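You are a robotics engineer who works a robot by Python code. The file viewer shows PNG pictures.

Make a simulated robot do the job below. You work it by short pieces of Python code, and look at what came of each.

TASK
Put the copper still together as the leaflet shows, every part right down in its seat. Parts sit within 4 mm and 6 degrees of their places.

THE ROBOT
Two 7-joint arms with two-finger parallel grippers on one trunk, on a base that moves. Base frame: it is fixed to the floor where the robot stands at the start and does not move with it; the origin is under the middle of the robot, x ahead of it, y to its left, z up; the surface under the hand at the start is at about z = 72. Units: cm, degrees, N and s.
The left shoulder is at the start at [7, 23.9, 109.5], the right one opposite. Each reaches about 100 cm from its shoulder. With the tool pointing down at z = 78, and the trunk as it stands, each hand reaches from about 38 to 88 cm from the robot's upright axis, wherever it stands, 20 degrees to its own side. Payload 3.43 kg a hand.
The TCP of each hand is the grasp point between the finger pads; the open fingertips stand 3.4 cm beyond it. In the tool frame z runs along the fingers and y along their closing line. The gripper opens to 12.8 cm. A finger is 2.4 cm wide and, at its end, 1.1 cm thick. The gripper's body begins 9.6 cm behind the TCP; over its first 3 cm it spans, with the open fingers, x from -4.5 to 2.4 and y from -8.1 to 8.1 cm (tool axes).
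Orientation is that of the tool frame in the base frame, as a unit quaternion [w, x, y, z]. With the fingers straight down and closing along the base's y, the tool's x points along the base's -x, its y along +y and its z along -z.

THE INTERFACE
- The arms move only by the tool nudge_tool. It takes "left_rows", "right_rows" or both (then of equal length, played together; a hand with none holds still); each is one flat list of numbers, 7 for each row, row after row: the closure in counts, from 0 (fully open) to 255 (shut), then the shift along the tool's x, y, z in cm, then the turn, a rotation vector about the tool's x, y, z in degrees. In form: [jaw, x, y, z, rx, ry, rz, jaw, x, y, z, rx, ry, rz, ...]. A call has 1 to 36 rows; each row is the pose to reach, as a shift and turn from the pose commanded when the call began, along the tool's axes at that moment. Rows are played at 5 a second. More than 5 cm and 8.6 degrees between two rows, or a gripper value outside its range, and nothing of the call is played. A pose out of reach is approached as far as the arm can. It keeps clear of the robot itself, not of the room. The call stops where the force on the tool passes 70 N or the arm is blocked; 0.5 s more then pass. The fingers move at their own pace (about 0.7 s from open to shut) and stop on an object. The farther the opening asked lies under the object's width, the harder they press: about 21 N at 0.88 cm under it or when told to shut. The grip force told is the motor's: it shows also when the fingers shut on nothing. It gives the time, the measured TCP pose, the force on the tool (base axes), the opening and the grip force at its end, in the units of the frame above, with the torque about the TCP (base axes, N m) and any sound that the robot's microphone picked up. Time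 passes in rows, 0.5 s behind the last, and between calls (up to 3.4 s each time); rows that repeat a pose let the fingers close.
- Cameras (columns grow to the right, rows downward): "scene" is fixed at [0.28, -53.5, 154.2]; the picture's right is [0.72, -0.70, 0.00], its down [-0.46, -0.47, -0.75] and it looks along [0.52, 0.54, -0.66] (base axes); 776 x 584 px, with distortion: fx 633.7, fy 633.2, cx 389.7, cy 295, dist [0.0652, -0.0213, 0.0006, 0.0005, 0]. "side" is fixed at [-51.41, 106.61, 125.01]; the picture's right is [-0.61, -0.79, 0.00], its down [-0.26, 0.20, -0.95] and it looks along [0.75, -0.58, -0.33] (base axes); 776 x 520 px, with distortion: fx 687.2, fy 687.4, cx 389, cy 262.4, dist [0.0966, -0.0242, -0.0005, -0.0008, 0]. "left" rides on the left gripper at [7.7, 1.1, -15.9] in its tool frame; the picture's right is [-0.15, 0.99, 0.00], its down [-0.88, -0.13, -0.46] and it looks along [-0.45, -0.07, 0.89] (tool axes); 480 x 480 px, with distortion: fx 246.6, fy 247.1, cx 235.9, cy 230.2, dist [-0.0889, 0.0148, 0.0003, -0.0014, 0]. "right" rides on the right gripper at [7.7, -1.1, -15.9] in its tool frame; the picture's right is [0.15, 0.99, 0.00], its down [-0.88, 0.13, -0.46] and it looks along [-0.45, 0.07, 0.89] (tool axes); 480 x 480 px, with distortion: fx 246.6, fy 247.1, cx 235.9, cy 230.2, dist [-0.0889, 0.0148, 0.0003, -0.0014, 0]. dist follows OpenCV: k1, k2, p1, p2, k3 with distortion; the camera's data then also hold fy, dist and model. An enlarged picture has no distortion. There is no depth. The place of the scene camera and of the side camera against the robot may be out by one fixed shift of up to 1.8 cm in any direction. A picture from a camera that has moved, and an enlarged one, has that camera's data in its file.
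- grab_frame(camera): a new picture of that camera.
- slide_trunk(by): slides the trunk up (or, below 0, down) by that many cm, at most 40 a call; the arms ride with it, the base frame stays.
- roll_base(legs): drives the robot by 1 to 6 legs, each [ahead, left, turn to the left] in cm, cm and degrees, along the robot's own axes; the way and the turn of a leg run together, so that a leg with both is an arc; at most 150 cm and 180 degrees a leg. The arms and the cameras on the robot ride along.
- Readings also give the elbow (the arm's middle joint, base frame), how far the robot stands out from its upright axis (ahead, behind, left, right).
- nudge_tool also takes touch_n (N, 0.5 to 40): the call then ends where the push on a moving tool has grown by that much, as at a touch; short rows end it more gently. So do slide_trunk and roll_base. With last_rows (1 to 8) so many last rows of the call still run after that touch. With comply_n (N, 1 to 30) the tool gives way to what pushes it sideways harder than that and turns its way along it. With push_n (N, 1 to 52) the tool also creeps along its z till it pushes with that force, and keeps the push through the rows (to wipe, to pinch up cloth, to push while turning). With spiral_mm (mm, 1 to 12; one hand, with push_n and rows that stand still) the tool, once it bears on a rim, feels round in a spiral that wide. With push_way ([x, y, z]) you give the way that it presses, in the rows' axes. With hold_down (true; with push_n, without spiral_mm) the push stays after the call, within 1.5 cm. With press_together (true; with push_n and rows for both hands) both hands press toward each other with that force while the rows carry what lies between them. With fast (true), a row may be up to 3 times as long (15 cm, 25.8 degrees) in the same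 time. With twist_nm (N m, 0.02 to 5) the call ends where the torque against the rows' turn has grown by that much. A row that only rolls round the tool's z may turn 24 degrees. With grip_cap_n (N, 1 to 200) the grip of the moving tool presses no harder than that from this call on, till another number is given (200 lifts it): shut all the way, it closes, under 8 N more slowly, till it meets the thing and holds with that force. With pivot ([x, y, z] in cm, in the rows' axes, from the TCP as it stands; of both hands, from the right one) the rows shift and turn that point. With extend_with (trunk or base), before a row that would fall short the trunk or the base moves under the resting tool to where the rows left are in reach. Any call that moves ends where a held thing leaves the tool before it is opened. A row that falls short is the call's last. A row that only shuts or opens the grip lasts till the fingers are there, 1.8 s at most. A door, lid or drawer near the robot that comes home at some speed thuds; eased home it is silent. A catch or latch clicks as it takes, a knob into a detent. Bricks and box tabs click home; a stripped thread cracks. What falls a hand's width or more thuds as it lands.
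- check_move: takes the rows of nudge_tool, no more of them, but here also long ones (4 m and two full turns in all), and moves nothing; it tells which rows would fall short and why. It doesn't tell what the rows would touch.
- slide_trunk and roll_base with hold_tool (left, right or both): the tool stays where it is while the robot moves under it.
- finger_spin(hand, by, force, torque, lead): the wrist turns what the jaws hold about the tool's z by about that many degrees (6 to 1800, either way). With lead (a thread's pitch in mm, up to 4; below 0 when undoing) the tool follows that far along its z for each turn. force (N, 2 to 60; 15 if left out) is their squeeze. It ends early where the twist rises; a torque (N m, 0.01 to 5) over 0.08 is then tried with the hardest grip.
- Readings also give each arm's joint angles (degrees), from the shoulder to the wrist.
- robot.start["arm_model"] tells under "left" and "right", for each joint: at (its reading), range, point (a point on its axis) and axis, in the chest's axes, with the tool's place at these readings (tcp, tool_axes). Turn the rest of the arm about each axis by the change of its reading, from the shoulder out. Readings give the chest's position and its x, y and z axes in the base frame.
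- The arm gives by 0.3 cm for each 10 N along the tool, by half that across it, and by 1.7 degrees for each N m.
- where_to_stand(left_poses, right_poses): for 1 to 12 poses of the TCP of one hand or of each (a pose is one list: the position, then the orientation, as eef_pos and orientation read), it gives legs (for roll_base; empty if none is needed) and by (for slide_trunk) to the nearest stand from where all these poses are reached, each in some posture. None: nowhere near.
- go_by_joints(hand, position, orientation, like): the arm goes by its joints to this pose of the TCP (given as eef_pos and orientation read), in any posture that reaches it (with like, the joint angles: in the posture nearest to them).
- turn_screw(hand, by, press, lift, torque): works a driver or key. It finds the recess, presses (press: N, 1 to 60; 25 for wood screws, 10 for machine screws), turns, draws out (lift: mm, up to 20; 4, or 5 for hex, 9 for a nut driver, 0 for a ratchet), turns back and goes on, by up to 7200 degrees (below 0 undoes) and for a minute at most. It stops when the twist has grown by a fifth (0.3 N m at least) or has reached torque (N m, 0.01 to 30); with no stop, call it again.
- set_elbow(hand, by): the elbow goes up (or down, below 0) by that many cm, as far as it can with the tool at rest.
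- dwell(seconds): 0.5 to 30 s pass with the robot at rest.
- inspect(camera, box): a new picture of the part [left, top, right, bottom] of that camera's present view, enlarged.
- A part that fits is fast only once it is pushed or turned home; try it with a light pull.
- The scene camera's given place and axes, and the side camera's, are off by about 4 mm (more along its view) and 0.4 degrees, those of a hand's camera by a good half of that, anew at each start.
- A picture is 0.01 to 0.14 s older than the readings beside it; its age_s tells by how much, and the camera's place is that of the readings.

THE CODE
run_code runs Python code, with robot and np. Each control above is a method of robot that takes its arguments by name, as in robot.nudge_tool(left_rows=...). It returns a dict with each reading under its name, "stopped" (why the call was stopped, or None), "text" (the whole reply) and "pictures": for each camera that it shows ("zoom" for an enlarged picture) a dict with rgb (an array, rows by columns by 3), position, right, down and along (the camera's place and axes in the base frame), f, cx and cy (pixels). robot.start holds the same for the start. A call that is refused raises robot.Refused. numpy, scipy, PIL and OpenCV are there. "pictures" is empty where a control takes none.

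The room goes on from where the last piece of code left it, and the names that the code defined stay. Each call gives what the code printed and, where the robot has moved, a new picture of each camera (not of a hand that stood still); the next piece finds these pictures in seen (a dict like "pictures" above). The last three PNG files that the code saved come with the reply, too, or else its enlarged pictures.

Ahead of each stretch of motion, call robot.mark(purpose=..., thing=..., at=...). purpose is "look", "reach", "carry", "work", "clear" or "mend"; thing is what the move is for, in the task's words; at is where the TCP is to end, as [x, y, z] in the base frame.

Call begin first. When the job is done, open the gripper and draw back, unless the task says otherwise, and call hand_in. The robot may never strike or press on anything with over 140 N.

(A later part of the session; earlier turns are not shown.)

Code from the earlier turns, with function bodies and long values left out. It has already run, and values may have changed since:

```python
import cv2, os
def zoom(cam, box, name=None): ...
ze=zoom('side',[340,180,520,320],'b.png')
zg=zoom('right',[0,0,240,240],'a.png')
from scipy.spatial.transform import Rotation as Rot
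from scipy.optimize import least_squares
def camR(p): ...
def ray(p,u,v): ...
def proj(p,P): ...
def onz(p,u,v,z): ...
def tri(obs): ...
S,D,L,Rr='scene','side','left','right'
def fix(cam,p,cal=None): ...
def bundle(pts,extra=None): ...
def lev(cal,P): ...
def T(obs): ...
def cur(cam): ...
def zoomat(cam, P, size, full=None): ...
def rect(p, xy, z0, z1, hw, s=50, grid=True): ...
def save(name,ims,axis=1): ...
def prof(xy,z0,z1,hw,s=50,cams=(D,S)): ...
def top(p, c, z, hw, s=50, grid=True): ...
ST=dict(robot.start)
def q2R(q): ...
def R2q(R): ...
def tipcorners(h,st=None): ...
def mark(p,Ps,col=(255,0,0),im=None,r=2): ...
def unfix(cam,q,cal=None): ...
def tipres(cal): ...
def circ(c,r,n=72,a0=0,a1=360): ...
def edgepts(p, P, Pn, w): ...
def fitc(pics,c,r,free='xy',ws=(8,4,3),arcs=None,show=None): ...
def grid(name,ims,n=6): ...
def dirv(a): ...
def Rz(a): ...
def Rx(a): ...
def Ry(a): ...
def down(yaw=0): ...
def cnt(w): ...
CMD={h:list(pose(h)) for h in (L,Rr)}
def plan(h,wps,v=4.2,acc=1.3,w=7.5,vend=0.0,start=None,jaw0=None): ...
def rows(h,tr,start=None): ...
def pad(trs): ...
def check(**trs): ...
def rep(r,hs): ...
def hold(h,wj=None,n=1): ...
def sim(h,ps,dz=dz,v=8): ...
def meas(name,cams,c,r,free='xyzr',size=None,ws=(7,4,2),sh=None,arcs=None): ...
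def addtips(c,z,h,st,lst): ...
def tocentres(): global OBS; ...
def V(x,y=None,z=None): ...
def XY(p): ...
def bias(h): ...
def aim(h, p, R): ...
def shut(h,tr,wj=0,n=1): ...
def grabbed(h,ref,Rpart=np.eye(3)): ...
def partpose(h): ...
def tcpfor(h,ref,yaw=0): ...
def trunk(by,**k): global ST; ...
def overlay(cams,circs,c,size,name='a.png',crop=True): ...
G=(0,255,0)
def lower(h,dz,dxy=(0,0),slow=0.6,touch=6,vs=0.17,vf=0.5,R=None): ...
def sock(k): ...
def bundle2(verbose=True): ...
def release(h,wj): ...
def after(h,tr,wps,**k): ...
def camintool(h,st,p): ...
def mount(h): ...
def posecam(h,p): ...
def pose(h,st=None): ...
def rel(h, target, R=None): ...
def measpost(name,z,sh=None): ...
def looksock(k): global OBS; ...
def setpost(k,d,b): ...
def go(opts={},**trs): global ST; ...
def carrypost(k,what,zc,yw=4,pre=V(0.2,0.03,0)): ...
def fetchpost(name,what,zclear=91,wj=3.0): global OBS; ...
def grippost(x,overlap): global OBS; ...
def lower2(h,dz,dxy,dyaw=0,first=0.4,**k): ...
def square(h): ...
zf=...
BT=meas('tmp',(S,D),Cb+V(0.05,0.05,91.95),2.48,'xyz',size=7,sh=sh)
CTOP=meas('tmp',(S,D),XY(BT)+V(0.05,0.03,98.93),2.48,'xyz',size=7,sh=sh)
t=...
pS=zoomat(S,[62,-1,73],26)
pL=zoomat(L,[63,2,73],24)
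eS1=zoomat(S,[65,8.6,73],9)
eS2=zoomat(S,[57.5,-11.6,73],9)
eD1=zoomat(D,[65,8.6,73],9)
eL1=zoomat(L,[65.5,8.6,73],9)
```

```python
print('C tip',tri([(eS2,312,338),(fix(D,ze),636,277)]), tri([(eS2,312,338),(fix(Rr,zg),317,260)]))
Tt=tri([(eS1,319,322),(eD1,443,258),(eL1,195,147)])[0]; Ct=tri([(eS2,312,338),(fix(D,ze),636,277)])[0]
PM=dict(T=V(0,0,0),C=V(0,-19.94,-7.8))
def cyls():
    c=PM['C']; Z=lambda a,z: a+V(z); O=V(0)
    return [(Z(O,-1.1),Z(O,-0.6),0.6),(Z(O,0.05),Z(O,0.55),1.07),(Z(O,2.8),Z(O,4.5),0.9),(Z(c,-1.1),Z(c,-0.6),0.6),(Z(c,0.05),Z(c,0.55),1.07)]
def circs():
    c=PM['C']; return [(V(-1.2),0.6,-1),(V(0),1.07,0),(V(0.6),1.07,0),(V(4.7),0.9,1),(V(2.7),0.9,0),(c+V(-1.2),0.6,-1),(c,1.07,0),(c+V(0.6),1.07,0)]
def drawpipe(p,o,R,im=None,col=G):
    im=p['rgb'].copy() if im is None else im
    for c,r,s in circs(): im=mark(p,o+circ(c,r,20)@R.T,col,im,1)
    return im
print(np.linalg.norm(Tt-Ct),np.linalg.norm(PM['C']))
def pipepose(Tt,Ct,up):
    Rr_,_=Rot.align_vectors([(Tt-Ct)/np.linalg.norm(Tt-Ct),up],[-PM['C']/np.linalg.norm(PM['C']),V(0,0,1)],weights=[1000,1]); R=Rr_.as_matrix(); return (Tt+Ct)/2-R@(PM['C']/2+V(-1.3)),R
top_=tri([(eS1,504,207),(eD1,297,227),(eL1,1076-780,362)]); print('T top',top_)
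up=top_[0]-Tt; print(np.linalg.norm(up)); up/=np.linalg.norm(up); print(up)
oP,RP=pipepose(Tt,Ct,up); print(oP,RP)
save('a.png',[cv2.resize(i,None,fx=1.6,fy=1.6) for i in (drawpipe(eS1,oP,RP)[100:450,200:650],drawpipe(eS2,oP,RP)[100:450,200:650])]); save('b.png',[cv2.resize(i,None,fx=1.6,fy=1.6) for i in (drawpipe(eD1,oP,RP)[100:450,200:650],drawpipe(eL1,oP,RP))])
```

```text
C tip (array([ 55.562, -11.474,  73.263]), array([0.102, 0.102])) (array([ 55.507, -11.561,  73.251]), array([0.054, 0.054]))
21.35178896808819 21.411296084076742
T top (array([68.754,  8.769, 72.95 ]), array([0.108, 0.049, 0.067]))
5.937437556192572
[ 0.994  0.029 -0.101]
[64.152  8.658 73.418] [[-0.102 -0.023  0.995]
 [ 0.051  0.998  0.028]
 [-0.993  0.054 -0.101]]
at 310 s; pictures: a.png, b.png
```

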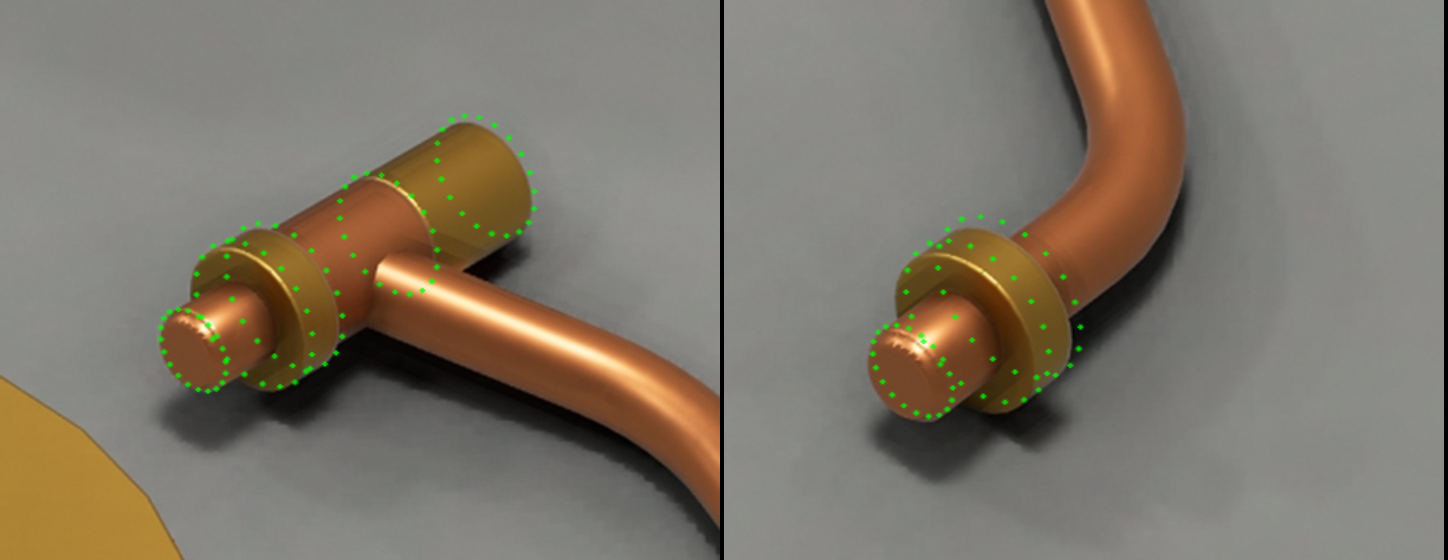

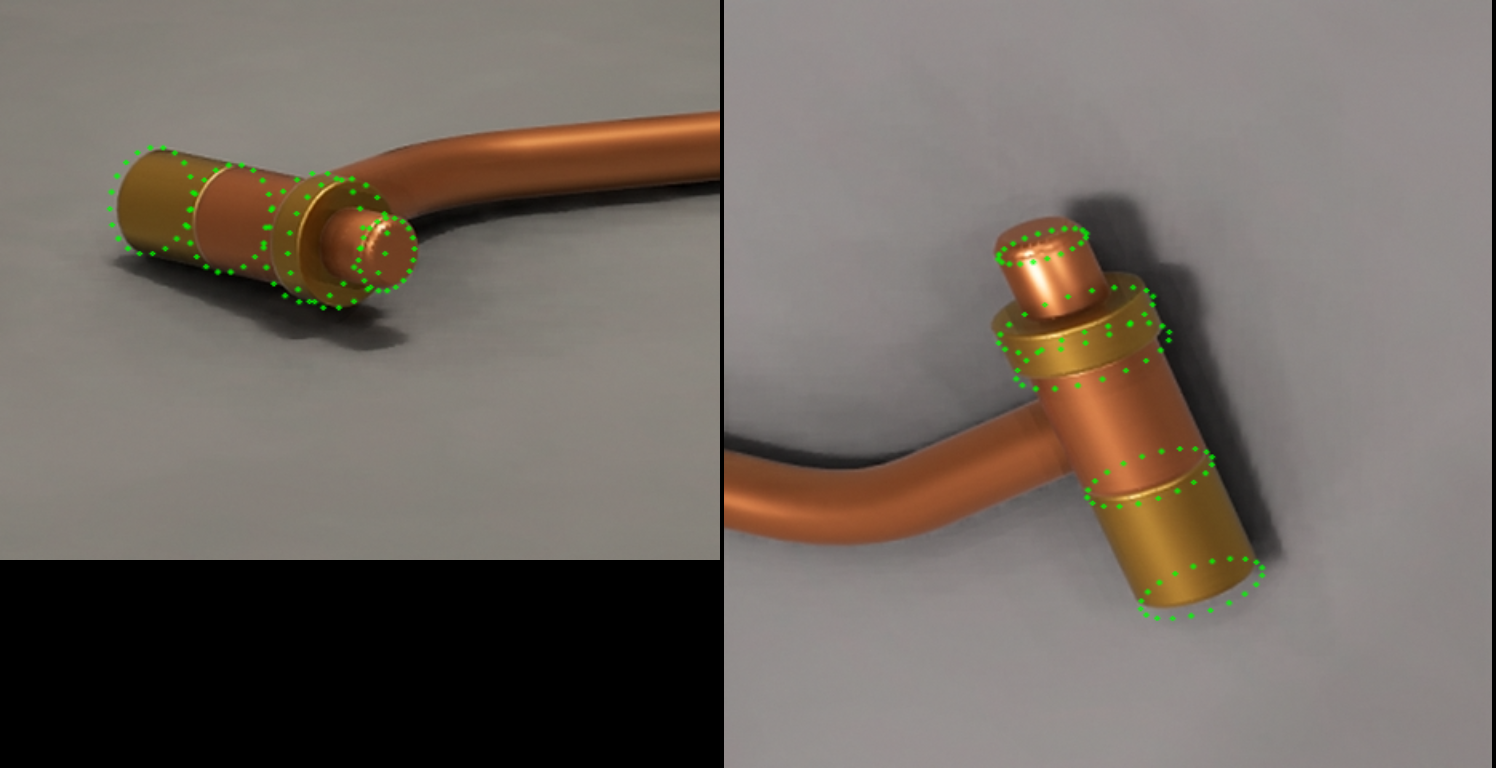

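```python
def circs():
    c=PM['C']; return [(V(-1.1),0.6,-1),(V(0),1.07,0),(V(0.6),1.07,0),(V(4.6),0.9,1),(V(2.7),0.9,0),(c+V(-1.1),0.6,-1),(c,1.07,0),(c+V(0.6),1.07,0)]
def pipepose(Tt,Ct,up):
    Rr_,_=Rot.align_vectors([(Tt-Ct)/np.linalg.norm(Tt-Ct),up],[-PM['C']/np.linalg.norm(PM['C']),V(0,0,1)],weights=[1000,1]); R=Rr_.as_matrix(); return (Tt+Ct)/2-R@(PM['C']/2+V(-1.2)),R
Ct=V(55.53,-11.52,73.25); oP,RP=pipepose(Tt,Ct,up); print(oP,RP)
save('a.png',[top(pS,[66,0],72.78,5,70),top(pL,[66,0],72.78,5,70)])
GP=V(66.03,0.3,75.6); RG=down(-110.6)
Rfin=Rz(3.65)@RP.T@RG; pfin=V(37.25,11.2,107.5)+Rz(3.65)@RP.T@(GP-oP); print(pfin,'\n',Rfin)
sh20=V(20,0,0)
t=plan(Rr,[dict(p=CMD[Rr][0]+V(5),b=2),dict(p=V(58,5,108),b=8),dict(p=GP+V(10),R=RG,b=4),dict(p=GP,b=0.1),dict(p=V(66,1,118),b=0.1),dict(p=pfin+V(5)+sh20,R=Rfin,b=2),dict(p=pfin+sh20,b=0.1),dict(p=pfin+sh20+V(-6,0,0))],v=6,w=10)
check(right=t)
check(left=plan(L,[dict(p=V(57,30,124)),dict(p=V(57.2,11.2,123)),dict(p=V(57.2,11.2,117))]))
```

```text
[64.043  8.629 73.428] [[-0.102 -0.022  0.995]
 [ 0.052  0.998  0.027]
 [-0.993  0.054 -0.101]]
[ 34.987   2.799 109.029] 
 [[-0.046 -0.09   0.995]
 [ 0.926 -0.378  0.009]
 [ 0.375  0.921  0.101]]
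41 rows: right hand would fall short: row 33, 34, 35, 36 (row 33: joint 2, 3, 6 at its end (1 is at the shoulder); short by 5.2 cm and 9.0 degrees; another posture of the arm reaches the last pose; with extend_with the robot looks for a place from which the rows are in reach)
15 rows: every row is in reach
at 310 s; pictures: scene, side, a.png
```

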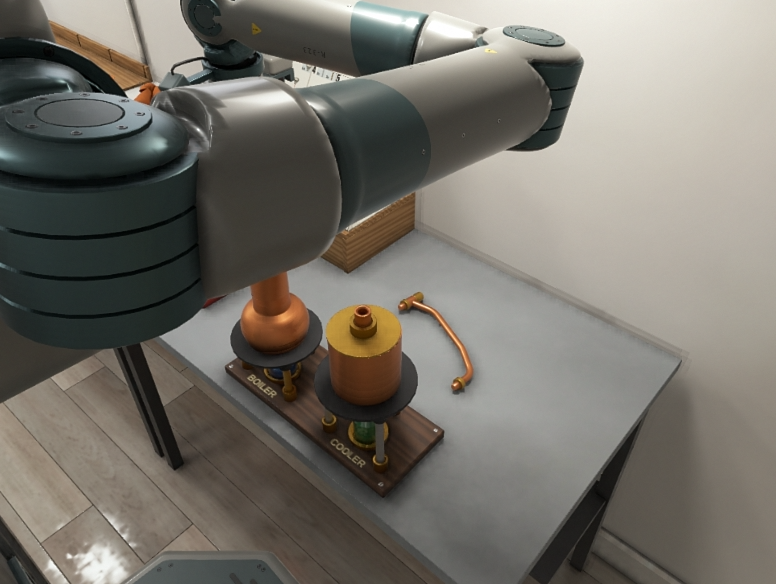

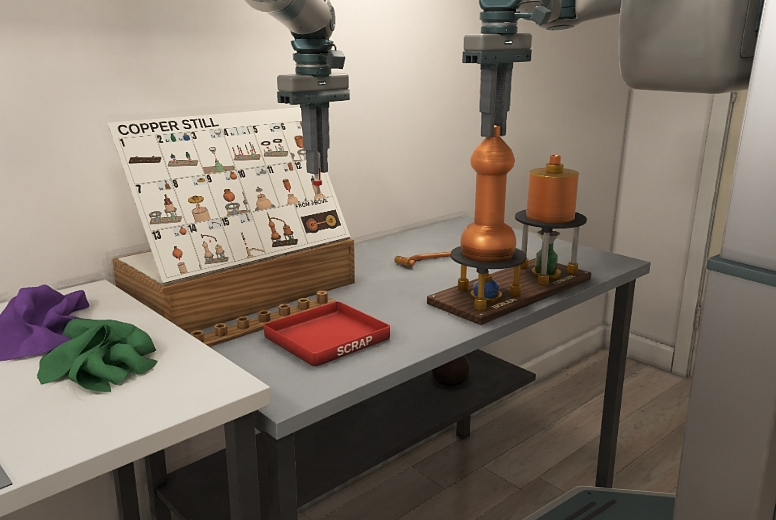

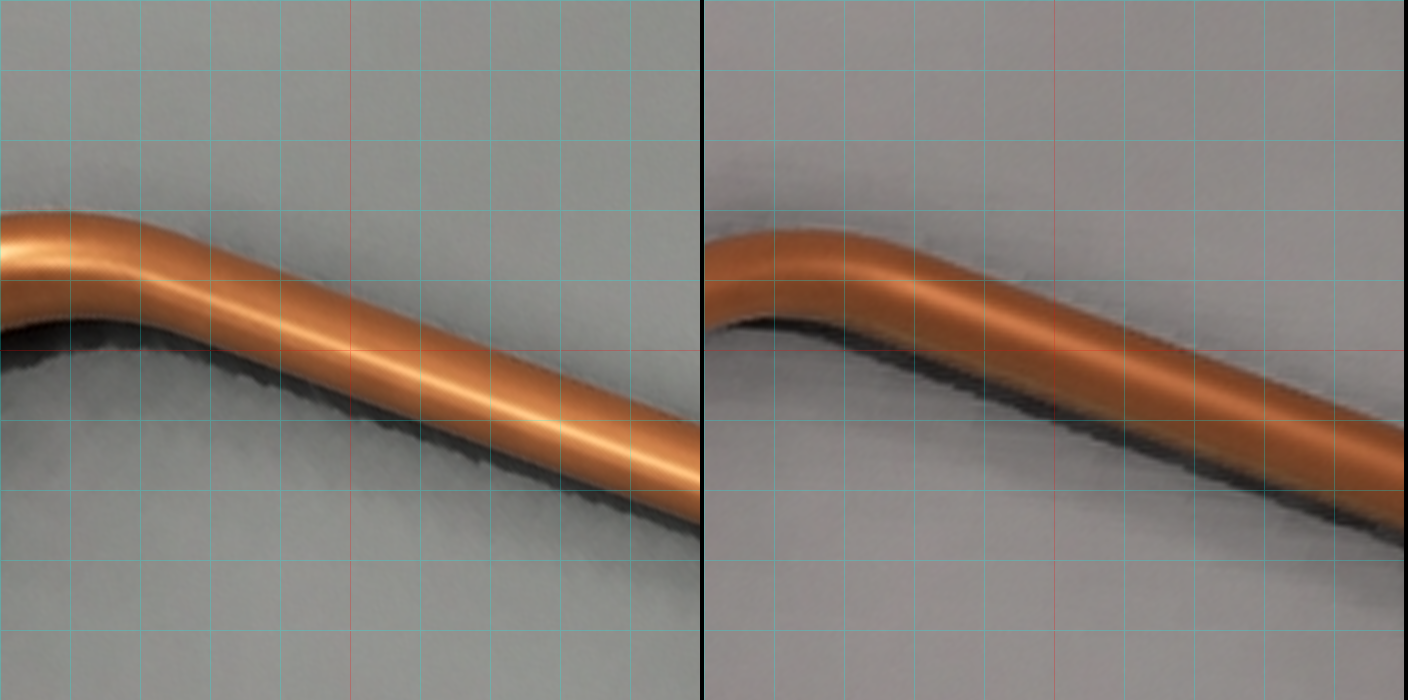

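```python
import inspect as _i
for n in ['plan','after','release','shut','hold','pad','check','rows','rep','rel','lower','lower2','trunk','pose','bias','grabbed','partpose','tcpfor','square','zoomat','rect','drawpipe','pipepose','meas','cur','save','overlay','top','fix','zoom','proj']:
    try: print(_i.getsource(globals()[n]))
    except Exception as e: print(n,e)
import json
print(json.dumps(robot.start['arm_model']))
print(PM)
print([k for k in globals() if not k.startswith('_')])
```

```text
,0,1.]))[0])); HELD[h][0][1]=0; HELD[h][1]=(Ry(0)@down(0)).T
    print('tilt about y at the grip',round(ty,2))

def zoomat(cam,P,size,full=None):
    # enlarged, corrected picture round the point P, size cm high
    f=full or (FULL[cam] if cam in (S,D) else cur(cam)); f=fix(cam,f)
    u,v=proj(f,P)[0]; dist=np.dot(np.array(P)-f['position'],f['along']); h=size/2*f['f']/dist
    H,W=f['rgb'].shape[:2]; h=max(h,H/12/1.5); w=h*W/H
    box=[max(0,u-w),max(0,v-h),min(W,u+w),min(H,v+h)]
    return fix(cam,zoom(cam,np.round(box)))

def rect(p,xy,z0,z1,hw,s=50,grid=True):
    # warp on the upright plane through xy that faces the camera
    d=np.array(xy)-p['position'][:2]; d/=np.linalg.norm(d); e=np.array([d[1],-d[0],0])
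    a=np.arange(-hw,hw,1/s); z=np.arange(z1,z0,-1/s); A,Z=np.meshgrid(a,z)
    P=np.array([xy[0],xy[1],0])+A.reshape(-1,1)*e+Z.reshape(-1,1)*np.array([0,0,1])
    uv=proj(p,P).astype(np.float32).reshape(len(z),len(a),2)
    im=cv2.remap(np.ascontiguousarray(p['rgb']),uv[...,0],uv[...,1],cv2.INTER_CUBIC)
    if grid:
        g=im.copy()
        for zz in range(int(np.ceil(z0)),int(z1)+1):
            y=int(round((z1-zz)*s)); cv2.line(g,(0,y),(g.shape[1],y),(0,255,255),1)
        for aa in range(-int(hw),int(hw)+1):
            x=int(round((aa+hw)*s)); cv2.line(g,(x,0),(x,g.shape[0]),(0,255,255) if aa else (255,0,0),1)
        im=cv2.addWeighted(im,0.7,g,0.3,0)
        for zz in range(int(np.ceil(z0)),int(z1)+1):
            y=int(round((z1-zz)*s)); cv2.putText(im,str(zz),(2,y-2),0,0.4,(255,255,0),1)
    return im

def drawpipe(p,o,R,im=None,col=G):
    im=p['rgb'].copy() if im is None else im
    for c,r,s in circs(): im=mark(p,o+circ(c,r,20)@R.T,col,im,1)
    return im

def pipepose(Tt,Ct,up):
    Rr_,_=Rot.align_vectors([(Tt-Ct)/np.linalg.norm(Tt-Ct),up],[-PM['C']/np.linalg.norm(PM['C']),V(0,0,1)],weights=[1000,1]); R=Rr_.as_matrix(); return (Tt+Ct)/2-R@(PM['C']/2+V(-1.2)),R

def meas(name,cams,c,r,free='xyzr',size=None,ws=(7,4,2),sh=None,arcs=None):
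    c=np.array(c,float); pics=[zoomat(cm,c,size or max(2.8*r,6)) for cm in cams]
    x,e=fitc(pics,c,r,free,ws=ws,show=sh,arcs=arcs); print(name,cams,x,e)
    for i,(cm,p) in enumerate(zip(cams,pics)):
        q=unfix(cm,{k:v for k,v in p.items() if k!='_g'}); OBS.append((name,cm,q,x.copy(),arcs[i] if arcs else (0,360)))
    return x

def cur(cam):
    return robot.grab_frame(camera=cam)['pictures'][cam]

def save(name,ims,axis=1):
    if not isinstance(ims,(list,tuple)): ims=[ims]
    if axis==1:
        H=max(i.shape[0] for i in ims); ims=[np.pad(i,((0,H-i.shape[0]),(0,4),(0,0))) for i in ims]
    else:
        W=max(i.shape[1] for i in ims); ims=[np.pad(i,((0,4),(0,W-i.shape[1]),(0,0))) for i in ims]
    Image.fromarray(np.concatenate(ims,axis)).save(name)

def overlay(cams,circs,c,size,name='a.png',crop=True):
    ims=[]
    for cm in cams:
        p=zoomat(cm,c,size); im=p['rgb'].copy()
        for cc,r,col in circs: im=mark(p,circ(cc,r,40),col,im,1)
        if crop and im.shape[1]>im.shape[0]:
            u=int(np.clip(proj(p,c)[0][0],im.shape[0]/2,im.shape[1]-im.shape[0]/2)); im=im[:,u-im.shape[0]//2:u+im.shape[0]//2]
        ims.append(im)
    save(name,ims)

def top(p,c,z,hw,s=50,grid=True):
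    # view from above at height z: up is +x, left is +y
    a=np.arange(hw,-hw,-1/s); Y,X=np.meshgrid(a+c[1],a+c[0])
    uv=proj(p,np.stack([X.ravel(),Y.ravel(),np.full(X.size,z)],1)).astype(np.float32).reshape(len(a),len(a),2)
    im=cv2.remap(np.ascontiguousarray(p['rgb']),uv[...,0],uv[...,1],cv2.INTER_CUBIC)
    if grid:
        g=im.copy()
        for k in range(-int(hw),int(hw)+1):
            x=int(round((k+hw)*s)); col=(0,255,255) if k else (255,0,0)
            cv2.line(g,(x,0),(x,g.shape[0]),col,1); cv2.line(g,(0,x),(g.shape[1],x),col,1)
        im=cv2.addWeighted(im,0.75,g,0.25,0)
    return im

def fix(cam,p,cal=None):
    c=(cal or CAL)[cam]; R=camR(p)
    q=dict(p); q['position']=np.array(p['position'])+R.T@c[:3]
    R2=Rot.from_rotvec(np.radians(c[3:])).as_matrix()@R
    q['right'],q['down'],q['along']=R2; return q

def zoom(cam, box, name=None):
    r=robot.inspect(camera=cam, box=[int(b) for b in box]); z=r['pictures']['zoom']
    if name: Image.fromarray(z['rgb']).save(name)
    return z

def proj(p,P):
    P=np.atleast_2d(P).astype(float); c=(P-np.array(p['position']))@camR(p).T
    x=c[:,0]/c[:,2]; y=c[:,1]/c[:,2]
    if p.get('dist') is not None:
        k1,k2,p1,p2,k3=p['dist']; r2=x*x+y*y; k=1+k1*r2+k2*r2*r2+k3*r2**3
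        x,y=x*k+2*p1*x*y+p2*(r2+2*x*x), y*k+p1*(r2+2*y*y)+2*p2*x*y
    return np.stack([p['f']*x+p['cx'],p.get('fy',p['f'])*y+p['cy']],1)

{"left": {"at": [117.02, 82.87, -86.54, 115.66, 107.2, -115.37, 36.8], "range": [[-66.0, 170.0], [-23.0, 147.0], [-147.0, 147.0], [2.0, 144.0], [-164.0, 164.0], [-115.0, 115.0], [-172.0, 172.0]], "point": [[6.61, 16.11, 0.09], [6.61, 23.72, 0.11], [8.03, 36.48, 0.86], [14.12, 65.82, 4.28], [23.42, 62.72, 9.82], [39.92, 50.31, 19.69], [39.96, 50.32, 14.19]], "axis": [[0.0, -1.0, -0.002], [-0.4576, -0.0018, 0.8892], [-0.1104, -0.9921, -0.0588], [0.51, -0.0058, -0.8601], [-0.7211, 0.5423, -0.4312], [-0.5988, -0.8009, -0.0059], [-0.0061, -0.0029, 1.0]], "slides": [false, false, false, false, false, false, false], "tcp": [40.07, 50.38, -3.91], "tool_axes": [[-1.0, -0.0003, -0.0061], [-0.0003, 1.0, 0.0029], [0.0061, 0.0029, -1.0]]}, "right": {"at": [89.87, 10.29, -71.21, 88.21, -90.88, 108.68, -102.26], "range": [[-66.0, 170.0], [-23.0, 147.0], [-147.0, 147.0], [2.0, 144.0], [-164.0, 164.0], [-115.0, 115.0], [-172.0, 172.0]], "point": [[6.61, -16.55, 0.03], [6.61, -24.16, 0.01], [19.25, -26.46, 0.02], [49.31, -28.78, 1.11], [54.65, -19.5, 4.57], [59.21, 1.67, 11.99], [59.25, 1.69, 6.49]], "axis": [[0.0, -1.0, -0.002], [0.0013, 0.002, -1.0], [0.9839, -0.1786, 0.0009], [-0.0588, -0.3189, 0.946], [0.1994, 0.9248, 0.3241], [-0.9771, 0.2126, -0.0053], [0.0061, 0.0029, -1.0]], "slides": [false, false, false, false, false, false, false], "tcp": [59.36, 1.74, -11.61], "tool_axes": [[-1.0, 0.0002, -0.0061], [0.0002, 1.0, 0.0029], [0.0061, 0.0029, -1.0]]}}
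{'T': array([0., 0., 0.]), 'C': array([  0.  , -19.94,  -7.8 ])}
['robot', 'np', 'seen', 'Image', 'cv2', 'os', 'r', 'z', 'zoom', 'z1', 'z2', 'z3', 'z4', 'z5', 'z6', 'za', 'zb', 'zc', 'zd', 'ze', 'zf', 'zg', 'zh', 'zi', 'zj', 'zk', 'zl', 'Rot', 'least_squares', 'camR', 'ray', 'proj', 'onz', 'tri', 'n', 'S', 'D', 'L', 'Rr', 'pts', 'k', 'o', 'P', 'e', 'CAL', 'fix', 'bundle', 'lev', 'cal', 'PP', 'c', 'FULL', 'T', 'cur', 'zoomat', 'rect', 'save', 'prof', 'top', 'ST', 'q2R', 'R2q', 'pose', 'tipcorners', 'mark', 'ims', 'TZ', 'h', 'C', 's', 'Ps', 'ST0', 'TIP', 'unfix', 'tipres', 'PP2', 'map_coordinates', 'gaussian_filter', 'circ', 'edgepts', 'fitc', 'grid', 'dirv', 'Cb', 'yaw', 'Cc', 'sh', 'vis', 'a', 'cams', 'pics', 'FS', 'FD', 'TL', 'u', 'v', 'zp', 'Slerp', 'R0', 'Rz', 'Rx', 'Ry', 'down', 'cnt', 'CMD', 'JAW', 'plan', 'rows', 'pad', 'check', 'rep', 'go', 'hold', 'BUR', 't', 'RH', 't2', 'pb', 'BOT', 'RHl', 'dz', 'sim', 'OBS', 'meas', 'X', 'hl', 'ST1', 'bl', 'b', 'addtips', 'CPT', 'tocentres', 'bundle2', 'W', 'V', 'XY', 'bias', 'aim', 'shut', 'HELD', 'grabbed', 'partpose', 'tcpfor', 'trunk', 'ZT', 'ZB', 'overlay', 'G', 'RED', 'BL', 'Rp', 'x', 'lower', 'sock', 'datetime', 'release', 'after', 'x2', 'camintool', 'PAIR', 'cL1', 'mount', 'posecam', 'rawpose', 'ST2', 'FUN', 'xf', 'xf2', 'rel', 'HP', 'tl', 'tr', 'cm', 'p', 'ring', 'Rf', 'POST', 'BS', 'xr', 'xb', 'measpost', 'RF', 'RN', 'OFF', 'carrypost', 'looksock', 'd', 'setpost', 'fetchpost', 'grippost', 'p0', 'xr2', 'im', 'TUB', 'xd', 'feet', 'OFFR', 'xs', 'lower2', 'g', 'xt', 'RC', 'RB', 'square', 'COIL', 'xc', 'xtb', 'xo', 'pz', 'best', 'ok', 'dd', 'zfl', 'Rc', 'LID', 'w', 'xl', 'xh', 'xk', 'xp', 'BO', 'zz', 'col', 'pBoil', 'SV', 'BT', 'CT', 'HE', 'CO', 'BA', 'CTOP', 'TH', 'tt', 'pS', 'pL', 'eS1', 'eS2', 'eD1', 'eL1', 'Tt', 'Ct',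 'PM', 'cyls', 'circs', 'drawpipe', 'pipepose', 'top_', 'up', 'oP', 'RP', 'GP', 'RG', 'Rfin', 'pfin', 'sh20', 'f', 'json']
at 310 s; pictures: none, as the robot has not moved
```

```python
from PIL import Image
for c in ['scene','side','right']:
    r=robot.grab_frame(camera=c); Image.fromarray(r['pictures'][c]['rgb']).save(f'{c}_now.png')
```

```text
at 310 s; pictures: scene_now.png, side_now.png, right_now.png
```

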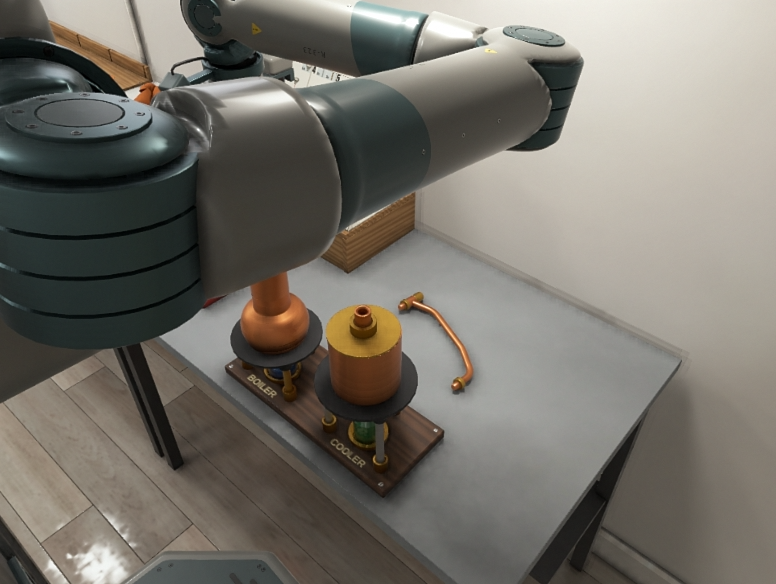

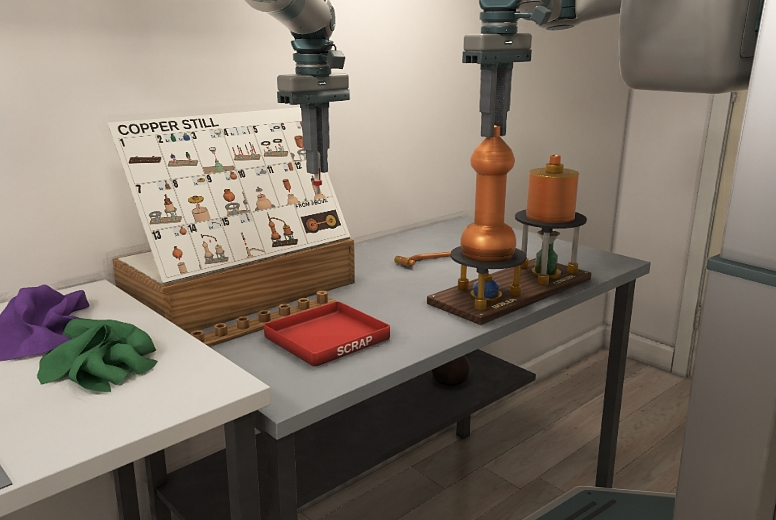

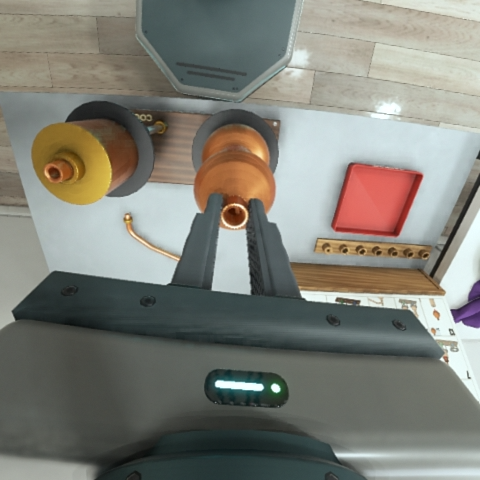

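```python
z=zoom(D,[150,205,350,290],'a.png')
p=zoomat(S,V(62,-1,73),18); im=drawpipe(p,oP,RP); save('b.png',[im])
```

```text
at 310 s; pictures: a.png, b.png
```

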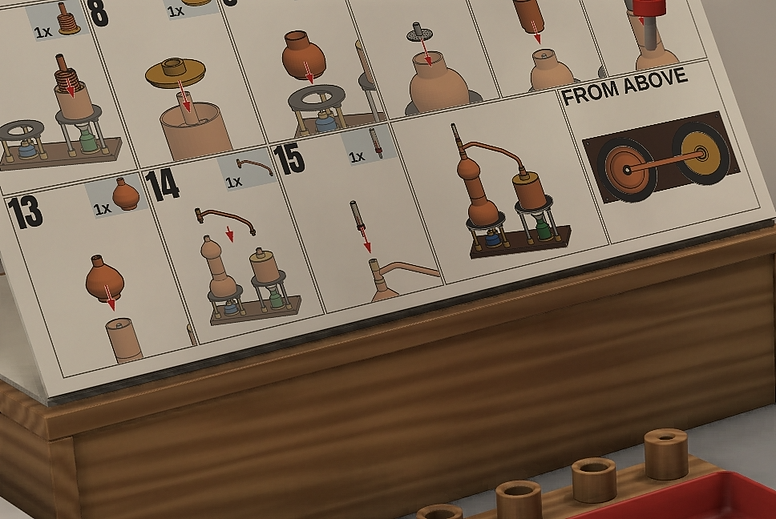

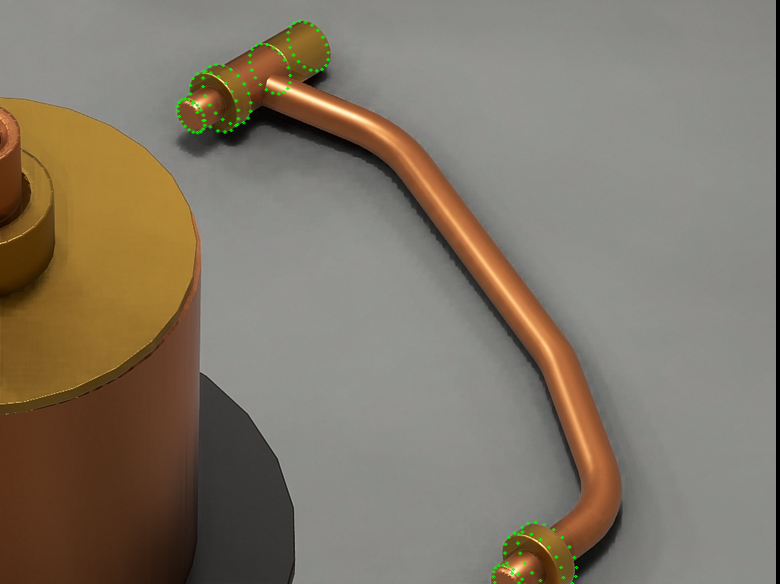

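```python
AM=robot.start['arm_model']
def fk(h,q,allp=False):
    m=AM[h]; Rt=np.eye(3); tt_=np.zeros(3); pts_=[]
    for i in range(7):
        a=np.array(m['axis'][i]); p=np.array(m['point'][i]); pts_.append(Rt@p+tt_)
        Ri=Rot.from_rotvec(a/np.linalg.norm(a)*np.radians(q[i]-m['at'][i])).as_matrix()
        tt_=tt_+Rt@(p-Ri@p); Rt=Rt@Ri
    P=Rt@np.array(m['tcp'])+tt_; R=Rt@np.array(m['tool_axes']).T
    return (P,R,np.array(pts_)) if allp else (P,R)
ch=np.array(ST['chest position'])
for h in (L,Rr):
    P,R,pp=fk(h,ST[h+'_joint angles'],True); print(P+ch,ST[h+'_eef_pos'],'\n',R,'\n',pp+ch)
def emu(shift,dzt=0,verbose=True):
    # shift: base move (x,y); dzt trunk move after the pick
    s=-V(shift[0],shift[1],dzt)
    w=[dict(p=CMD[Rr][0]+V(6)),dict(p=V(60,0,112),R=down(-80)),dict(p=V(66,0.3,85),R=RG),dict(p=V(66,0.3,75.6)),dict(p=V(66,0.3,90)),dict(p=V(60,1,110)),dict(p=pfin+V(6)+s,R=Rfin),dict(p=pfin+s),dict(p=pfin+s-V(8,0,0))]
    tr=plan(Rr,w); return check(right=tr)
for sft,dzt in [((-20,0),0),((-28,0),0),((-35,0),0),((-20,15),0),((-28,15),0),((-20,0),-15),((-28,0),-15),((-28,15),-15),((-20,25),0)]:
    print(sft,dzt); emu(sft,dzt)
```

```text
[ 57.202  37.179 103.194] [57.36, 37.2, 102.45] 
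 [[-0.997 -0.074  0.006]
 [-0.074  0.997  0.004]
 [-0.006  0.004 -1.   ]] 
 [[  7.16   16.41  136.07 ]
 [  7.162  24.02  136.089]
 [ 13.864  34.988 135.65 ]
 [ 32.199  58.873 133.928]
 [ 41.743  53.436 131.45 ]
 [ 57.054  37.078 126.794]
 [ 57.093  37.095 121.294]]
[ 37.234  11.051 109.669] [37.46, 11.21, 109.09] 
 [[-1.    -0.003  0.009]
 [-0.003  1.     0.005]
 [-0.009  0.005 -1.   ]] 
 [[  7.16  -16.25  136.01 ]
 [  7.159 -23.86  135.99 ]
 [ 19.859 -23.772 134.046]
 [ 49.508 -20.293 129.69 ]
 [ 47.464  -9.265 130.591]
 [ 37.029  10.933 133.268]
 [ 37.078  10.966 127.768]]
(-20, 0) 0
49 rows: right hand would fall short: row 32, 33, 34, 35, 36 (row 32: joint 2, 3, 6 at its end (1 is at the shoulder); short by 0.3 cm and 7.0 degrees; another posture of the arm reaches the last pose; with extend_with the robot looks for a place from which the rows are in reach)
(-28, 0) 0
49 rows: right hand would fall short: row 33, 34, 35, 36 (row 33: joint 3, 5, 6 at its end (1 is at the shoulder); short by 2.3 cm and 1.0 degrees; another posture of the arm reaches the last pose; with extend_with the robot looks for a place from which the rows are in reach)
(-35, 0) 0
49 rows: right hand would fall short: row 32, 33, 34, 35, 36 (row 32: joint 3, 5 at its end (1 is at the shoulder); short by 0.4 cm and 3.0 degrees; another posture of the arm reaches the last pose; with extend_with the robot looks for a place from which the rows are in reach)
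(-20, 15) 0
49 rows: right hand would fall short: row 31, 32, 33, 34, 35, 36 (row 31: joint 3, 5 at its end (1 is at the shoulder); short by 0.7 cm and 4.0 degrees; another posture of the arm reaches the last pose; with extend_with the robot looks for a place from which the rows are in reach)
(-28, 15) 0
49 rows: right hand would fall short: row 31, 32, 33, 34, 35, 36 (row 31: joint 3, 5 at its end (1 is at the shoulder); short by 1.2 cm and 8.0 degrees; another posture of the arm reaches the last pose; with extend_with the robot looks for a place from which the rows are in reach)
(-20, 0) -15
49 rows: right hand would fall short: row 33, 34, 35, 36 (row 33: the arm would meet the robot's body; short by 1.8 cm and 1.0 degrees; another posture of the arm reaches the last pose; with extend_with the robot looks for a place from which the rows are in reach)
(-28, 0) -15
49 rows: right hand would fall short: row 35, 36 (row 35: the arm would meet the robot's body; short by 1.4 cm and 0.0 degrees; another posture of the arm reaches the last pose; with extend_with the robot looks for a place from which the rows are in reach)
(-28, 15) -15
49 rows: right hand would fall short: row 32, 33, 34, 35, 36 (row 32: joint 3, 5 at its end (1 is at the shoulder); short by 1.8 cm and 10.0 degrees; the last pose is in reach with the trunk moved by 5.0 cm; with extend_with the robot looks for a place from which the rows are in reach)
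(-20, 25) 0
49 rows: right hand would fall short: row 30, 31, 32, 33, 34, 35, 36 (row 30: joint 3, 4, 5 at its end (1 is at the shoulder); short by 2.4 cm and 11.0 degrees; another posture of the arm reaches the last pose; with extend_with the robot looks for a place from which the rows are in reach)
at 310 s; pictures: scene, side
```

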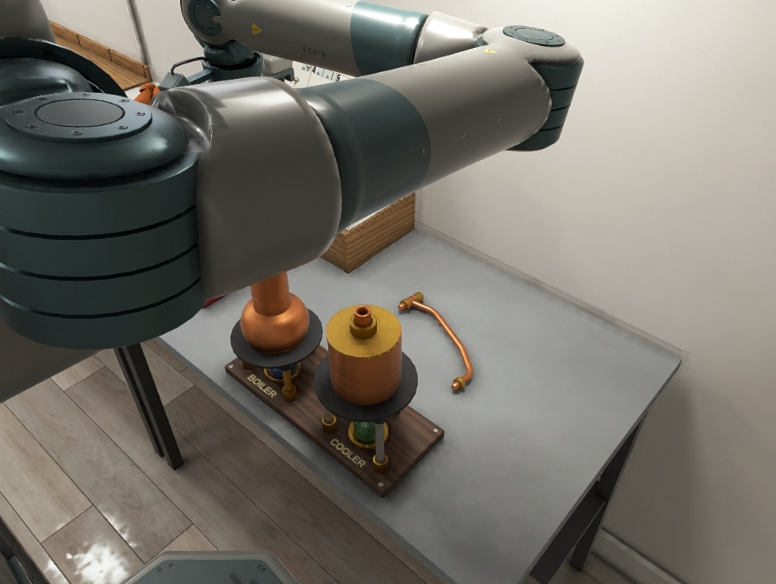

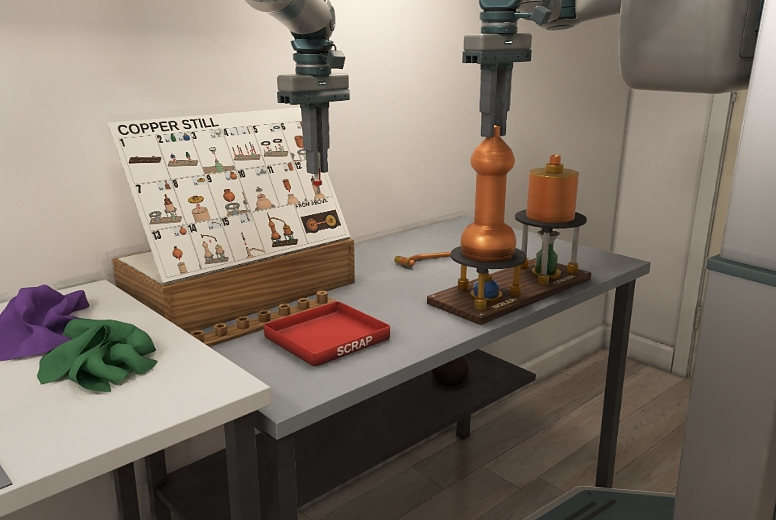

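```python
def ik(h,P,R,q0,wq=0.002,qref=None):
    rg=np.array(AM[h]['range']); qref=np.array(q0 if qref is None else qref,float)
    def f(q):
        p,Rq=fk(h,q); return np.r_[p-P,np.degrees(Rot.from_matrix(Rq@R.T).as_rotvec())*0.5,wq*(q-qref)]
    s=least_squares(f,np.clip(q0,rg[:,0]+1,rg[:,1]-1),bounds=(rg[:,0],rg[:,1]),x_scale=30)
    return s.x,np.linalg.norm(f(s.x)[:6]),np.min(np.r_[s.x-rg[:,0],rg[:,1]-s.x])
qn=np.array(ST['right_joint angles'])
qg,e,m=ik(Rr,V(66,0.3,75.6)-ch,RG,qn+[0,0,0,0,0,0,-100]); print(qg,e,m)
qg,e,m=ik(Rr,V(66,0.3,75.6)-ch,RG,qn+[0,0,0,0,0,0,100]); print(qg,e,m)
rng=np.random.default_rng(0)
for b in [(-20,0,136),(-30,0,136),(-30,0,120),(-30,0,110),(-38,10,110),(-38,10,125),(-40,15,136)]:
    c0=V(b[0]+0.55,b[1]+0.3,b[2]); print(b)
    for q0 in [[20,10,-20,90,-90,40,60],[50,10,-60,90,-130,60,60],[0,20,0,100,-90,30,30],[50,20,-70,90,0,-50,-90],[20,10,-20,90,50,-40,-120]]:
        q,e,m=ik(Rr,pfin-c0,Rfin,np.array(q0,float)); print('   ',np.round(q),round(e,2),round(m),np.round(fk(Rr,q,True)[2][3]+c0))
```

```text
[ 121.582  -23.    -147.     116.799 -164.      14.606 -172.   ] 48.217712305576256 3.552713678800501e-15
[  60.372   -0.041  -97.551   43.886 -106.736   64.424  -19.635] 0.0027855331169357664 22.958589565896308
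(-20, 0, 136)
    [-15. -23. -27. 117. -68. -18. 149.] 0.0 0 [-20.  -6.  98.]
    [ 100.  -21. -147.  118. -152.  115.   94.] 5.16 0 [ 26.  -7. 141.]
    [ -18.  -23.  -18.  115. -164.    2. -112.] 4.82 0 [-22.  -6.  98.]
    [  53.   12. -105.  117.  -47. -110. -158.] 0.0 5 [ 21. -30. 110.]
    [  34.   14.  -84.  117.  -60.  -91. -172.] 0.0 0 [ 11. -31. 101.]
(-30, 0, 136)
    [ -0. -23. -20. 105. -63. -20. 149.] 0.0 0 [-20.  -6.  97.]
    [  95.  -14. -147.  105. -164.  112.   84.] 2.2 0 [ 18. -12. 137.]
    [  -2.  -23.  -12.  103. -164.    4. -108.] 5.28 0 [-21.  -6.  97.]
    [  60.   13. -103.  105.  -38.  -99. -149.] 0.0 16 [ 14. -30. 114.]
    [  32.   11.  -68.  105.  -57.  -73. -172.] 0.0 0 [  1. -29. 100.]
(-30, 0, 120)
    [ 13. -23. -28. 119. -44. -46. 127.] 0.0 0 [-11.  -6.  83.]
    [ 112.   -6. -137.  119. -164.  110.   77.] 0.0 0 [ 17. -17. 134.]
    [   7.  -23.  -10.  118. -164.   25. -105.] 10.02 0 [-15.  -7.  82.]
    [  81.   12. -103.  119.  -18. -109. -151.] 0.0 6 [ 19. -30. 113.]
    [  62.   13.  -83.  119.  -32.  -99. -172.] 0.0 0 [ 15. -30. 100.]
(-30, 0, 110)
    [ 27. -23. -30. 122. -41. -64. 124.] 0.0 0 [-2. -6. 77.]
    [ 116.    3. -123.  122. -164.  107.   62.] 0.0 0 [ 16. -23. 128.]
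    [  18.  -23.   -7.  124. -164.   42. -101.] 12.77 0 [-7. -7. 74.]
    [  94.   12. -100.  122.   -4. -110. -150.] 0.0 5 [ 20. -30. 112.]
    [  76.   12.  -81.  122.  -18. -106. -172.] 0.0 0 [ 19. -30. 100.]
(-38, 10, 110)
    [ 32. -23.  -9. 118. -21. -56. 107.] 0.0 0 [-7.  3. 79.]
    [ 129.    3. -147.  118. -164.   88.   82.] 0.71 0 [  4. -14. 135.]
    [  29.  -23.    6.  117. -164.   48. -102.] 8.29 0 [-9.  3. 77.]
    [  88.   28.  -94.  118.   -9.  -90. -155.] 0.0 17 [  9. -31. 109.]
    [  72.   26.  -74.  118.  -15.  -86. -172.] 0.0 0 [  7. -30.  99.]
(-38, 10, 125)
    [ 16. -22.  -7. 112. -19. -33. 107.] 0.0 1 [-17.   3.  88.]
    [ 111.   -1. -147.  111. -164.   98.   83.] 3.87 0 [ 10. -11. 138.]
    [  15.  -23.    2.  110. -164.   28. -105.] 4.69 0 [-17.   3.  88.]
    [  71.   27.  -96.  112.  -27.  -87. -151.] 0.0 21 [  7. -30. 112.]
    [  49.   24.  -67.  112.  -36.  -74. -172.] 0.0 0 [  0. -29. 100.]
(-40, 15, 136)
    [ 12. -12.  -5. 100. -18. -18. 118.] 0.0 11 [-21.   1.  96.]
    [  99.    1. -147.  101. -164.   97.   81.] 8.33 0 [ 10.  -8. 140.]
    [  13.  -23.    7.  100. -164.   18. -107.] 0.02 0 [-21.   8.  98.]
    [  60.   31.  -95.  100.  -40.  -76. -142.] 0.0 30 [  0. -28. 116.]
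    [  29.   21.  -49.  100.  -50.  -50. -170.] 0.0 2 [-11. -22. 101.]
at 310 s; pictures: none, as the robot has not moved
```

```python
def ikm(h,P,R,q0):
    # solution with the best margin on this branch
    rg=np.array(AM[h]['range']); mid=rg.mean(1); half=(rg[:,1]-rg[:,0])/2
    def f(q):
        p,Rq=fk(h,q); mg=half-np.abs(q-mid)
        return np.r_[p-P,np.degrees(Rot.from_matrix(Rq@R.T).as_rotvec())*0.5,0.02*np.exp(-mg/6)*5]
    s=least_squares(f,np.array(q0,float),x_scale=30); q=s.x
    return q,np.linalg.norm(f(q)[:6]),np.min(half-np.abs(q-mid))
for hd in (0,-15,15):
  for bx in (-30,-38):
    for by in (-10,0,8):
        out=[]
        for tz in (120,112,104):
            c0=V(bx,by,tz); Q=Rz(-hd)
            q,e,m=ikm(Rr,Q@(pfin-c0),Q@Rfin,[116,3,-130,115,-155,100,62]); out.append(f'{tz}: m{m:5.1f} e{e:.1f} {np.round(q).astype(int).tolist()}')
        print(hd,bx,by,' | '.join(out))
```

```text
0 -30 -10 120: m  5.7 e0.0 [111, -17, -133, 105, -157, 105, 74] | 112: m  9.2 e0.0 [119, -14, -127, 108, -153, 102, 69] | 104: m 13.0 e0.0 [126, -10, -121, 108, -149, 97, 63]
0 -30 0 120: m  4.9 e0.0 [116, -11, -142, 117, -159, 106, 84] | 112: m  9.4 e0.0 [126, -8, -137, 121, -155, 101, 81] | 104: m 13.4 e0.0 [134, -3, -132, 121, -151, 94, 75]
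0 -30 8 120: m -1.6 e0.0 [117, -4, -149, 125, -166, 108, 88] | 112: m  2.1 e0.0 [127, 0, -144, 129, -162, 101, 84] | 104: m  6.2 e0.0 [136, 5, -138, 129, -158, 93, 77]
0 -38 -10 120: m  5.8 e0.0 [110, -17, -138, 92, -158, 92, 73] | 112: m  9.2 e0.0 [118, -14, -133, 95, -155, 89, 69] | 104: m 12.5 e0.0 [125, -11, -127, 96, -151, 85, 63]
0 -38 0 120: m  1.5 e0.0 [114, -9, -145, 105, -162, 94, 82] | 112: m  5.1 e0.0 [123, -6, -141, 108, -159, 89, 78] | 104: m  9.0 e0.0 [131, -3, -136, 108, -155, 83, 72]
0 -38 8 120: m -4.6 e0.0 [116, -2, -151, 112, -169, 95, 86] | 112: m -1.4 e0.0 [125, 1, -147, 115, -165, 89, 82] | 104: m  2.4 e0.0 [133, 5, -142, 116, -162, 82, 75]
-15 -30 -10 120: m -3.8 e0.0 [105, -27, -125, 94, -166, 97, 63] | 112: m -0.3 e0.0 [113, -23, -117, 97, -162, 95, 58] | 104: m  3.1 e0.0 [119, -20, -110, 97, -158, 92, 52]
-15 -30 0 120: m  0.7 e0.0 [115, -22, -136, 107, -163, 97, 79] | 112: m  4.8 e0.0 [124, -18, -129, 110, -159, 92, 75] | 104: m  9.3 e0.0 [131, -14, -123, 110, -155, 86, 70]
-15 -30 8 120: m -0.5 e0.0 [120, -20, -146, 114, -164, 96, 91] | 112: m  2.9 e0.0 [131, -17, -141, 117, -161, 89, 89] | 104: m  6.4 e0.0 [139, -12, -136, 118, -158, 81, 84]
-15 -38 -10 120: m -4.5 e0.0 [104, -27, -128, 79, -167, 84, 63] | 112: m -1.3 e0.0 [111, -24, -121, 82, -163, 82, 57] | 104: m  1.8 e0.0 [116, -21, -114, 82, -160, 79, 51]
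-15 -38 0 120: m -0.1 e0.0 [113, -23, -140, 92, -164, 84, 79] | 112: m  3.3 e0.0 [121, -19, -134, 95, -161, 80, 75] | 104: m  7.1 e0.0 [128, -16, -128, 96, -157, 75, 69]
-15 -38 8 120: m -2.9 e0.0 [117, -19, -148, 100, -167, 83, 89] | 112: m  0.3 e0.0 [127, -17, -144, 103, -164, 78, 87] | 104: m  3.7 e0.0 [134, -13, -140, 103, -160, 71, 82]
15 -30 -10 120: m  3.8 e0.0 [115, -8, -143, 116, -148, 111, 85] | 112: m  8.5 e0.0 [125, -6, -138, 119, -144, 107, 81] | 104: m 13.6 e0.0 [133, -1, -133, 120, -141, 101, 73]
15 -30 0 120: m -1.8 e0.0 [115, 2, -148, 129, -157, 117, 88] | 112: m  3.5 e0.0 [125, 6, -143, 132, -154, 111, 82] | 104: m  9.9 e0.0 [134, 11, -137, 132, -150, 105, 73]
15 -30 8 120: m -5.4 e0.0 [115, 13, -152, 136, -168, 120, 85] | 112: m -0.7 e0.0 [126, 18, -147, 140, -165, 114, 79] | 104: m  3.6 e0.0 [135, 24, -141, 140, -160, 106, 69]
15 -38 -10 120: m  5.8 e0.0 [111, -1, -141, 105, -158, 103, 75] | 112: m  9.4 e0.0 [119, 2, -137, 108, -155, 99, 71] | 104: m 13.2 e0.0 [127, 5, -133, 109, -151, 94, 64]
15 -38 0 120: m -1.0 e0.0 [114, 9, -147, 117, -165, 105, 80] | 112: m  2.5 e0.0 [123, 12, -143, 120, -162, 101, 74] | 104: m  6.6 e0.0 [131, 16, -138, 121, -157, 95, 67]
15 -38 8 120: m -8.0 e0.1 [116, 16, -154, 124, -172, 105, 83] | 112: m -4.9 e0.0 [126, 21, -150, 127, -169, 100, 76] | 104: m -0.5 e0.0 [134, 25, -144, 128, -164, 93, 67]
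at 310 s; pictures: none, as the robot has not moved
```

```python
def emu2(bx,by,dz):
    s=V(-bx,-by,dz); u=V(dz)
    w=[dict(p=CMD[Rr][0]+V(5)),dict(p=V(65,0.3,113),R=RG),dict(p=V(66,0.3,75.6)+u),dict(p=V(66,0.3,92)+u),dict(p=pfin+V(13)+V(-bx,-by,dz),R=Rfin),dict(p=pfin+s),dict(p=pfin+s-V(5,0,0)),dict(p=pfin+s+V(-6,-25,0))]
    for q in w: q['b']=0.01
    r=check(right=plan(Rr,w))
    w=[dict(p=CMD[L][0]+V(dz)),dict(p=V(50,25,124)+s*V(0,0,1)),dict(p=V(37.25,11.2,122)+s),dict(p=V(37.25,11.2,117.5)+s),dict(p=V(37.25,11.2,124)+s),dict(p=V(25,30,124)+s)]
    r=check(left=plan(L,w))
for a in [(-30,0,24),(-30,0,28),(-26,0,26),(-30,-6,26),(-28,-3,22)]:
    print(a); emu2(*a)
```

```text
(-30, 0, 24)
50 rows: right hand would fall short: row 33, 34, 35, 36 (row 33: joint 3, 4, 5 at its end (1 is at the shoulder); short by 1.9 cm and 0.0 degrees; the last pose is in reach with the trunk moved by 10.0 cm; with extend_with the robot looks for a place from which the rows are in reach)
29 rows: every row is in reach
(-30, 0, 28)
49 rows: right hand would fall short: row 33, 34, 35, 36 (row 33: joint 3, 4, 5 at its end (1 is at the shoulder); short by 0.7 cm and 0.0 degrees; the last pose is in reach with the trunk moved by -15.0 cm; with extend_with the robot looks for a place from which the rows are in reach)
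30 rows: every row is in reach
(-26, 0, 26)
49 rows: right hand would fall short: row 32, 33, 34, 35, 36 (row 32: joint 4, 6 at its end (1 is at the shoulder); short by 2.8 cm and 0.0 degrees; the last pose is in reach with the trunk moved by -25.0 cm; with extend_with the robot looks for a place from which the rows are in reach)
29 rows: every row is in reach
(-30, -6, 26)
49 rows: right hand would fall short: row 35, 36 (row 35: joint 3, 4, 5 at its end (1 is at the shoulder); short by 4.3 cm and 0.0 degrees; the last pose is in reach with the trunk moved by 10.0 cm; with extend_with the robot looks for a place from which the rows are in reach)
29 rows: every row is in reach
(-28, -3, 22)
50 rows: right hand would fall short: row 33, 34, 35, 36 (row 33: joint 3, 4, 6 at its end (1 is at the shoulder); short by 0.8 cm and 0.0 degrees; the last pose is in reach with the trunk moved by 10.0 cm; with extend_with the robot looks for a place from which the rows are in reach)
28 rows: every row is in reach
at 310 s; pictures: scene, side
```

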